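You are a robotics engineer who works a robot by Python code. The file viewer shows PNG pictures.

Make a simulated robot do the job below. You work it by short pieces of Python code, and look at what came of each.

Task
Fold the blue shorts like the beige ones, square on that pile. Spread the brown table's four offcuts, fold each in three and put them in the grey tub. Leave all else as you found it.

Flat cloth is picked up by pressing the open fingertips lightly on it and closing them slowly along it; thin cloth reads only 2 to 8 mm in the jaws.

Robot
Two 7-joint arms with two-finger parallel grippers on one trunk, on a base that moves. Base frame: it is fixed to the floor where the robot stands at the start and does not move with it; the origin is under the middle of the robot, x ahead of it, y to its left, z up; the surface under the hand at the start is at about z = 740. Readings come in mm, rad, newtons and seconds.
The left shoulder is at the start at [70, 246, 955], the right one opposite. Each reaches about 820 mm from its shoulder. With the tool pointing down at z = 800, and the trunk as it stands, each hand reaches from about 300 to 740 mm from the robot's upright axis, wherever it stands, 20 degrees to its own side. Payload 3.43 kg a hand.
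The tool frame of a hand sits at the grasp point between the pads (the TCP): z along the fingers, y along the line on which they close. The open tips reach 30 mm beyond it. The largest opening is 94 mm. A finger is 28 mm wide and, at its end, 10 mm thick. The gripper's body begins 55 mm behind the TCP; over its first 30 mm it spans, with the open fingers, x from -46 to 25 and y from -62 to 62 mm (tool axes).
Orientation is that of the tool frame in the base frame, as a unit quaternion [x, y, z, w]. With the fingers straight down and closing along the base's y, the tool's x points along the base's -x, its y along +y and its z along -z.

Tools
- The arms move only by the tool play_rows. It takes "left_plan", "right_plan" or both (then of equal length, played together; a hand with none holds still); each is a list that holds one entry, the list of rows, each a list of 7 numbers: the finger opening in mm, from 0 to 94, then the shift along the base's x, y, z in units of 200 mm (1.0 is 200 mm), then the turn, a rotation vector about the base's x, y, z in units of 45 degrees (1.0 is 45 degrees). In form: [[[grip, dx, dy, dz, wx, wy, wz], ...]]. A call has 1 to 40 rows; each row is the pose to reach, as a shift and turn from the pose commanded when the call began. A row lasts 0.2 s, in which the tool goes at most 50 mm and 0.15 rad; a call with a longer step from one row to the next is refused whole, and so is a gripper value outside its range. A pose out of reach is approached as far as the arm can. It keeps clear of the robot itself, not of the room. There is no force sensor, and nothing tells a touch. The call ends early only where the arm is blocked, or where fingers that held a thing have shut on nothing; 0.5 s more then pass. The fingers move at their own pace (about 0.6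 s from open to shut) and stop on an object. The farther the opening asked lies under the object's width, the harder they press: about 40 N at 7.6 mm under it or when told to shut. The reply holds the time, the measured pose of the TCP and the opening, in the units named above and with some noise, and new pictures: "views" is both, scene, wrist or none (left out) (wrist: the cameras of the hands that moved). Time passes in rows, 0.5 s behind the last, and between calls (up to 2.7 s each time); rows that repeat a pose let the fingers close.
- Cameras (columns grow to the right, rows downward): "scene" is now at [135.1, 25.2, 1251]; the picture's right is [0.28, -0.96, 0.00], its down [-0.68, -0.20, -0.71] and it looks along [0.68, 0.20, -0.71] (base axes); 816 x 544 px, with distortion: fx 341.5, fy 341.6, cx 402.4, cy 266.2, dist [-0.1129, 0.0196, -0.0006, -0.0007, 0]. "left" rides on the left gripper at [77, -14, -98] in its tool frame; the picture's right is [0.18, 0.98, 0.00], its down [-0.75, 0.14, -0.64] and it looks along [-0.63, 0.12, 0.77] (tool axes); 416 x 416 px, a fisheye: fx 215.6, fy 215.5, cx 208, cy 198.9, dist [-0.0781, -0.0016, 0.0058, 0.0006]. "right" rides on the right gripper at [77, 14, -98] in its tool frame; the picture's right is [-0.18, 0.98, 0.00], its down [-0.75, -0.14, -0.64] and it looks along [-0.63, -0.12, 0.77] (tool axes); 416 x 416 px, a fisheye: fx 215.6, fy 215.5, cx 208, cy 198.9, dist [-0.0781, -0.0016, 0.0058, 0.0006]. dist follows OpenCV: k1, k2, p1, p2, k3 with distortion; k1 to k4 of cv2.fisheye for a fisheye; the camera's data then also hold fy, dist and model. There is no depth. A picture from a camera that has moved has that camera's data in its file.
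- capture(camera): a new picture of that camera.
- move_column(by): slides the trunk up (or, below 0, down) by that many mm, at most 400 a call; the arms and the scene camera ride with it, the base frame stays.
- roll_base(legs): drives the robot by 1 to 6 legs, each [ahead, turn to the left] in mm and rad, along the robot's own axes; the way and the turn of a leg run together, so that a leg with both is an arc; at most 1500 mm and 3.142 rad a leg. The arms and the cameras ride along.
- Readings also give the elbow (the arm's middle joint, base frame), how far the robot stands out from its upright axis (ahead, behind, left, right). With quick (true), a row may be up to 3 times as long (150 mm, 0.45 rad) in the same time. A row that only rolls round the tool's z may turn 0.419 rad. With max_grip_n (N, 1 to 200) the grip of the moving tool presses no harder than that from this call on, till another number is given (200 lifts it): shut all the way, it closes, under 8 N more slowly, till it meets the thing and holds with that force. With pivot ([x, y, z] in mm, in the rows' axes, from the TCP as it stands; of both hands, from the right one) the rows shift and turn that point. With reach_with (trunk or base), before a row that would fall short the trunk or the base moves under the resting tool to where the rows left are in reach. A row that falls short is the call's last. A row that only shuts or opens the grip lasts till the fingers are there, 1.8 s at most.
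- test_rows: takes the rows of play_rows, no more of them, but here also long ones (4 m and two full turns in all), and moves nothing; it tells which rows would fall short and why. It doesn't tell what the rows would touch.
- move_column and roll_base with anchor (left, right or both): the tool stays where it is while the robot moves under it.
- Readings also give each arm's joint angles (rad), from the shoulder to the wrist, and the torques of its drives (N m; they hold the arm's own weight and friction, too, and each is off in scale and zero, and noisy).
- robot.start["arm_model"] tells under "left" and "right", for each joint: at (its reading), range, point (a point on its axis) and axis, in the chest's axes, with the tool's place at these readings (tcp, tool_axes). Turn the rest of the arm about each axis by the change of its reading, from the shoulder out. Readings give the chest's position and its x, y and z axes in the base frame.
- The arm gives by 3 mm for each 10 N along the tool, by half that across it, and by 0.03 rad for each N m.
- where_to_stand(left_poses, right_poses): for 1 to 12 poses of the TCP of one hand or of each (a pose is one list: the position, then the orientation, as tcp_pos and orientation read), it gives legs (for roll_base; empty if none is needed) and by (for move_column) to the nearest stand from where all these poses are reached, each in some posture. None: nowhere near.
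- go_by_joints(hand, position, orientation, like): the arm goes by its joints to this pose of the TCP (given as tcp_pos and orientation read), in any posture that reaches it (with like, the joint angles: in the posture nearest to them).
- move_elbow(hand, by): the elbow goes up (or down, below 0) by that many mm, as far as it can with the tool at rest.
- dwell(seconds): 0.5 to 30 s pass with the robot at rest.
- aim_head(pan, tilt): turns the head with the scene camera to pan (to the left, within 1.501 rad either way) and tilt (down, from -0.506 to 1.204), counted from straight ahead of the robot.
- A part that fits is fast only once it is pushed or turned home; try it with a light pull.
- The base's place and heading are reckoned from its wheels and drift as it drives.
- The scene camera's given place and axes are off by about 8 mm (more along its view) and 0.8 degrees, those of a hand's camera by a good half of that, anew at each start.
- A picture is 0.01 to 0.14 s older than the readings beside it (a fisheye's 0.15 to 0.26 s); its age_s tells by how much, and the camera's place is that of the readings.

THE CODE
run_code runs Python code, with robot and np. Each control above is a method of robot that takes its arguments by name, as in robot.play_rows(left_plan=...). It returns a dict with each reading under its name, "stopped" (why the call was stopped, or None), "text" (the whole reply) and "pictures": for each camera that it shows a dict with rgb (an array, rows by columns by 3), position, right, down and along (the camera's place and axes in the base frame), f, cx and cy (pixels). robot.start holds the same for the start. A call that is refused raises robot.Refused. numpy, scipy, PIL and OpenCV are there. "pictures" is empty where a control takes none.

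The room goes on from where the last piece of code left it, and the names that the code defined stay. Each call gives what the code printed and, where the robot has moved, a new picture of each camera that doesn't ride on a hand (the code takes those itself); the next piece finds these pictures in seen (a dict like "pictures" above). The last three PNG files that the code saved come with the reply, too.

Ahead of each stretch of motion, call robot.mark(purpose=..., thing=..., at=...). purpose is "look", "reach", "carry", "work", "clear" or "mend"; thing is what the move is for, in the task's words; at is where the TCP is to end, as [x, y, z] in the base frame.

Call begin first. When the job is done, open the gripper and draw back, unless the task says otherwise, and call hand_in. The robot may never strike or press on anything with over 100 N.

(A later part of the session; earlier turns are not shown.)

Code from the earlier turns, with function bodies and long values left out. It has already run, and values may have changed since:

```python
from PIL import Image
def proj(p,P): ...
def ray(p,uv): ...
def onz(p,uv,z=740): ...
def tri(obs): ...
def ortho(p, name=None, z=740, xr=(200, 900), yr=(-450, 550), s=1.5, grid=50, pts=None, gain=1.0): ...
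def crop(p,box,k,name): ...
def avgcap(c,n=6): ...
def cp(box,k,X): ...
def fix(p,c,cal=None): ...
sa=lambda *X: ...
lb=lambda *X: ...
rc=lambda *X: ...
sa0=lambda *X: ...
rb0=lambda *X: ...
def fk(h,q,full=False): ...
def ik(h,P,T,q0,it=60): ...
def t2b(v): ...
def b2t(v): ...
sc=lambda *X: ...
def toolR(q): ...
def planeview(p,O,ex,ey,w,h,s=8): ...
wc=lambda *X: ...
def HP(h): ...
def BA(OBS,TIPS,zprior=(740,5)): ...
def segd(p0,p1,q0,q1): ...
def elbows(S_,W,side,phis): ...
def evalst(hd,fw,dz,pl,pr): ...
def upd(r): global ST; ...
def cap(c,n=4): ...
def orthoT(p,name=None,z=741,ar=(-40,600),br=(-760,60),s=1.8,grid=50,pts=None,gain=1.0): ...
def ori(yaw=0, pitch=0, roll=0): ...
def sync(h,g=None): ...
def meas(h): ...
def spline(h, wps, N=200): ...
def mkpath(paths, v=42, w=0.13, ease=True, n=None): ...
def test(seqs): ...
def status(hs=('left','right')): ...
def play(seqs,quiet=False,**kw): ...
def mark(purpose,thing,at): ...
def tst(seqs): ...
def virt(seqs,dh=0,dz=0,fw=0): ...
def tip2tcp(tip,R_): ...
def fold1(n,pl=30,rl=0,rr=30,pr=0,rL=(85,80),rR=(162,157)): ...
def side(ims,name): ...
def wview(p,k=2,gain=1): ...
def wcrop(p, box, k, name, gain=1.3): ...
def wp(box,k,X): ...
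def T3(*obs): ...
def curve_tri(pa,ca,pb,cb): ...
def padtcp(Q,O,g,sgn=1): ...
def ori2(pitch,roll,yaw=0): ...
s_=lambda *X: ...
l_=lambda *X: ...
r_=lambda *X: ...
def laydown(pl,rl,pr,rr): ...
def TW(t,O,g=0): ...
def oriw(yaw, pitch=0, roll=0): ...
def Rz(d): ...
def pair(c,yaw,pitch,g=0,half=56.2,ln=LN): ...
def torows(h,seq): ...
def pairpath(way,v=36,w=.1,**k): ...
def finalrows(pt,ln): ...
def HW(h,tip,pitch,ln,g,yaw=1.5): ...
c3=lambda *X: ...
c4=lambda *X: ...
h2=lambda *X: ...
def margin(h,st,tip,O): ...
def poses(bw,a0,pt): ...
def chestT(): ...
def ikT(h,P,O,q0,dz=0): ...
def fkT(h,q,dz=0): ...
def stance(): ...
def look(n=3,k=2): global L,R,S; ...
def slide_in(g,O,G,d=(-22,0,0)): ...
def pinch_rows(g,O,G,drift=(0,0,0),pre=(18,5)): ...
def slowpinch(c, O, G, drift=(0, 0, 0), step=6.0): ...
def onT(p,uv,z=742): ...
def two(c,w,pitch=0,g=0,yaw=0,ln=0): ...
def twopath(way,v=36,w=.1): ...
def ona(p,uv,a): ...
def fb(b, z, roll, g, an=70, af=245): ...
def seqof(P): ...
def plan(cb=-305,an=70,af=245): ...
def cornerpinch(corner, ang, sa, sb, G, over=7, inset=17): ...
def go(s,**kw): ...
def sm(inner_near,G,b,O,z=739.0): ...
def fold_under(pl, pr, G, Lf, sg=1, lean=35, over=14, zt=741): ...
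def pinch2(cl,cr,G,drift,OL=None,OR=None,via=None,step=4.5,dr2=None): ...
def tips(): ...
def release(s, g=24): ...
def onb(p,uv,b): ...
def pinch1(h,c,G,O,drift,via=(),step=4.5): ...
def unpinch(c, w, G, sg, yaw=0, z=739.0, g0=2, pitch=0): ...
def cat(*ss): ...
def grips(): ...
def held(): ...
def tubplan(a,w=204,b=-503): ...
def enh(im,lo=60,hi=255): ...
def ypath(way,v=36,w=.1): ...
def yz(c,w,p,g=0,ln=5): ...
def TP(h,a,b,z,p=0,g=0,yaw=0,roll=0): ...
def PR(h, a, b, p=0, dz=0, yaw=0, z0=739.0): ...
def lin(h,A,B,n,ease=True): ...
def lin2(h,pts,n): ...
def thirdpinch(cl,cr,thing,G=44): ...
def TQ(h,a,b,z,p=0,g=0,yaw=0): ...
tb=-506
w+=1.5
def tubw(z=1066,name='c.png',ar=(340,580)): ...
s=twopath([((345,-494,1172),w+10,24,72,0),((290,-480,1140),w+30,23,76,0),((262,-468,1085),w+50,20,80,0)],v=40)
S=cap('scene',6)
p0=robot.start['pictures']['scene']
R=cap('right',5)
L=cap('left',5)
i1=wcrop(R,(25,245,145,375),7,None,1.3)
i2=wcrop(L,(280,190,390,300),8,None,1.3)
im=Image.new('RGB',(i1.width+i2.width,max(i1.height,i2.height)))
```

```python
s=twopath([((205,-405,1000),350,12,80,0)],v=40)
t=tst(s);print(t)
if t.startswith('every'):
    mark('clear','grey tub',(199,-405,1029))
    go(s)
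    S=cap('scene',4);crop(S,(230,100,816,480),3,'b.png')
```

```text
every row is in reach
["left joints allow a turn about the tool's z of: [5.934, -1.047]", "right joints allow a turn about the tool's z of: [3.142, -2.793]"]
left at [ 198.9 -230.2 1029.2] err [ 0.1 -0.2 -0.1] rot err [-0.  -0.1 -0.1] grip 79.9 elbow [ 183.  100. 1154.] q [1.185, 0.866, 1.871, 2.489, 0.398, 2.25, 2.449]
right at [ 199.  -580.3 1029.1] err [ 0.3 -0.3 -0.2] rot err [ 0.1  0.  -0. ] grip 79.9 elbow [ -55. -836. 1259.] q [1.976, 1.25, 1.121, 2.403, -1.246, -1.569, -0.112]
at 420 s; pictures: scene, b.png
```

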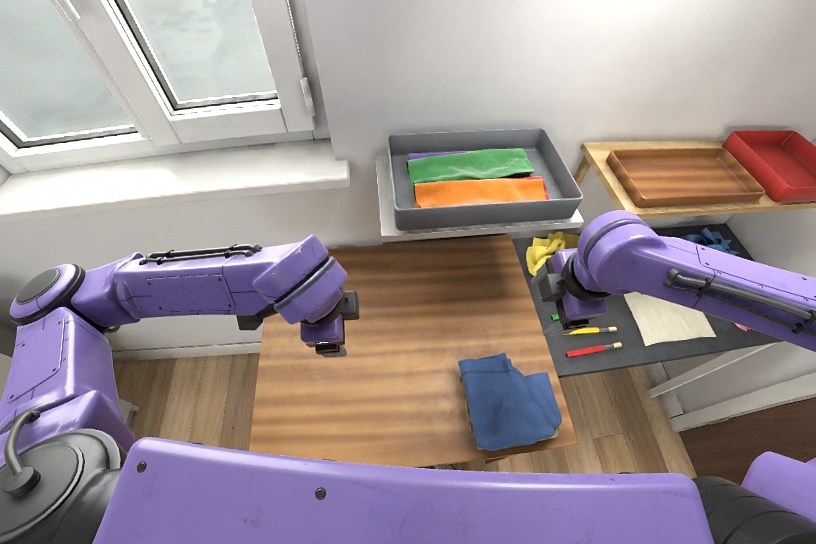

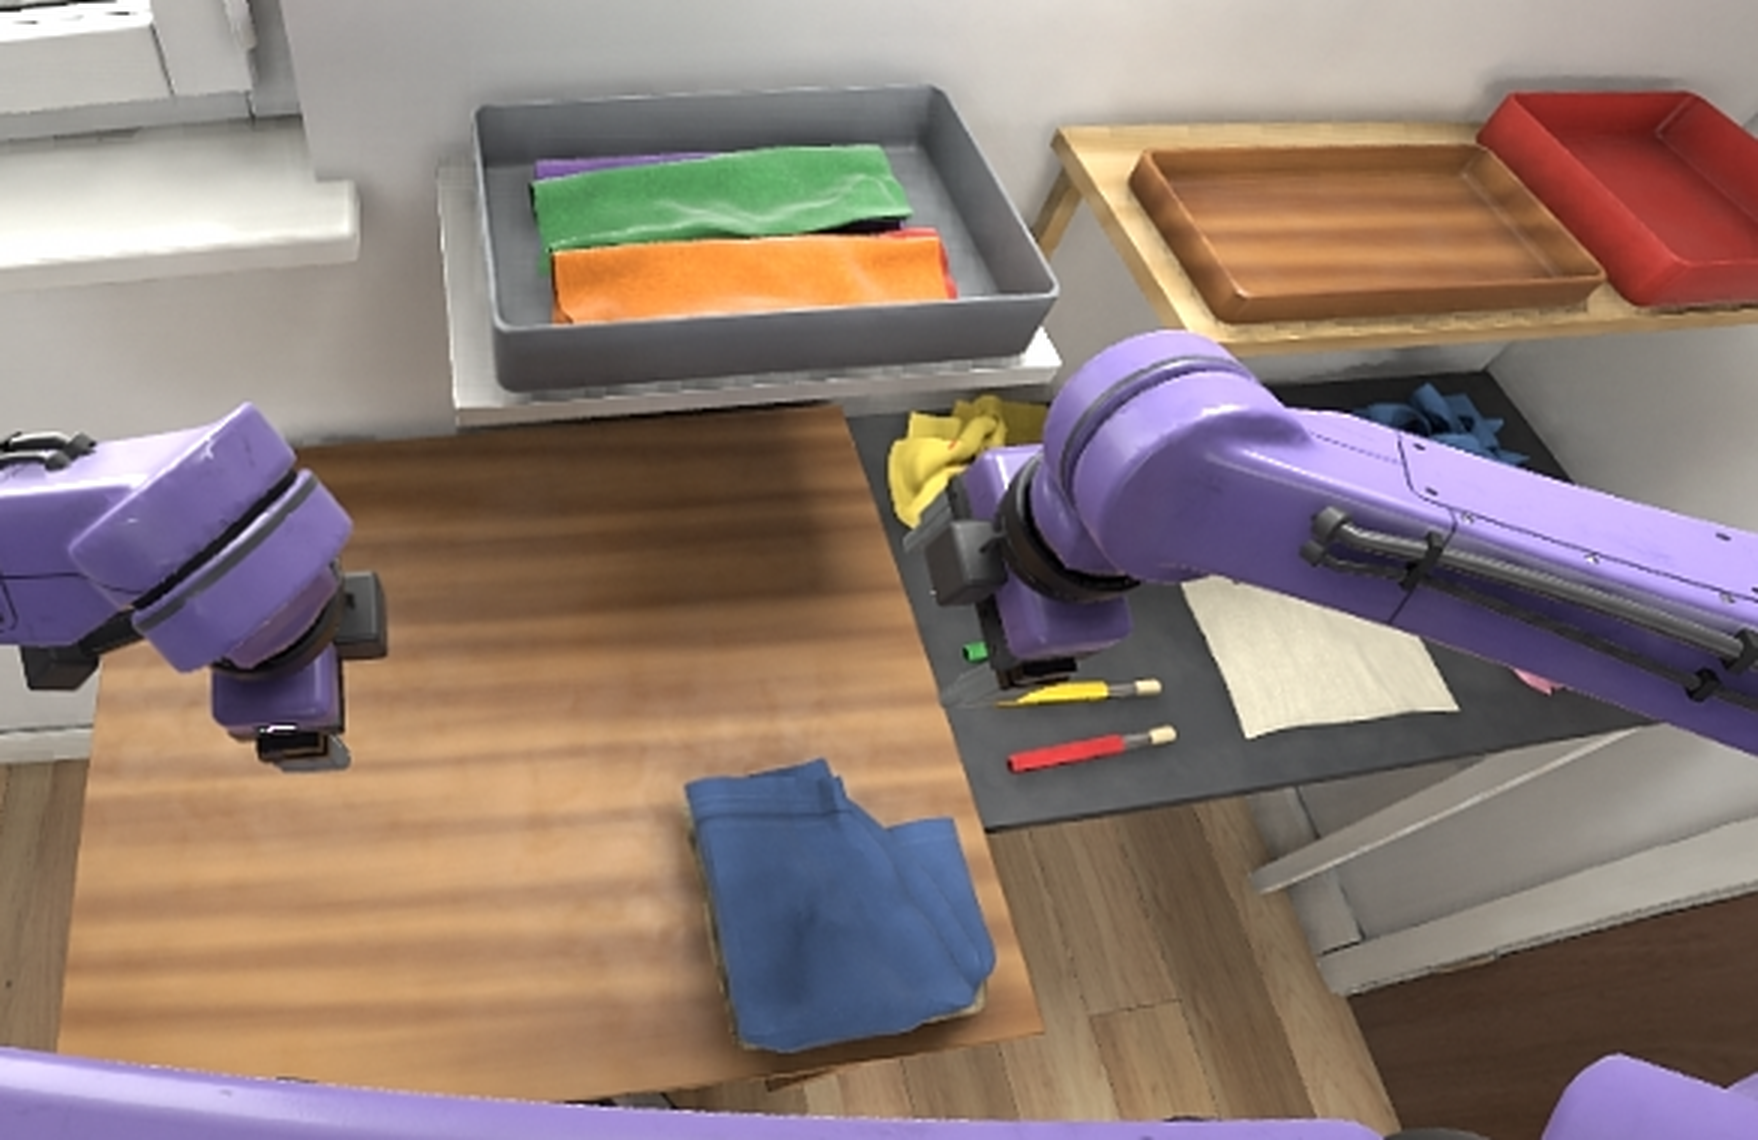

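Request:
hand_in()

```text
Handed in.
```

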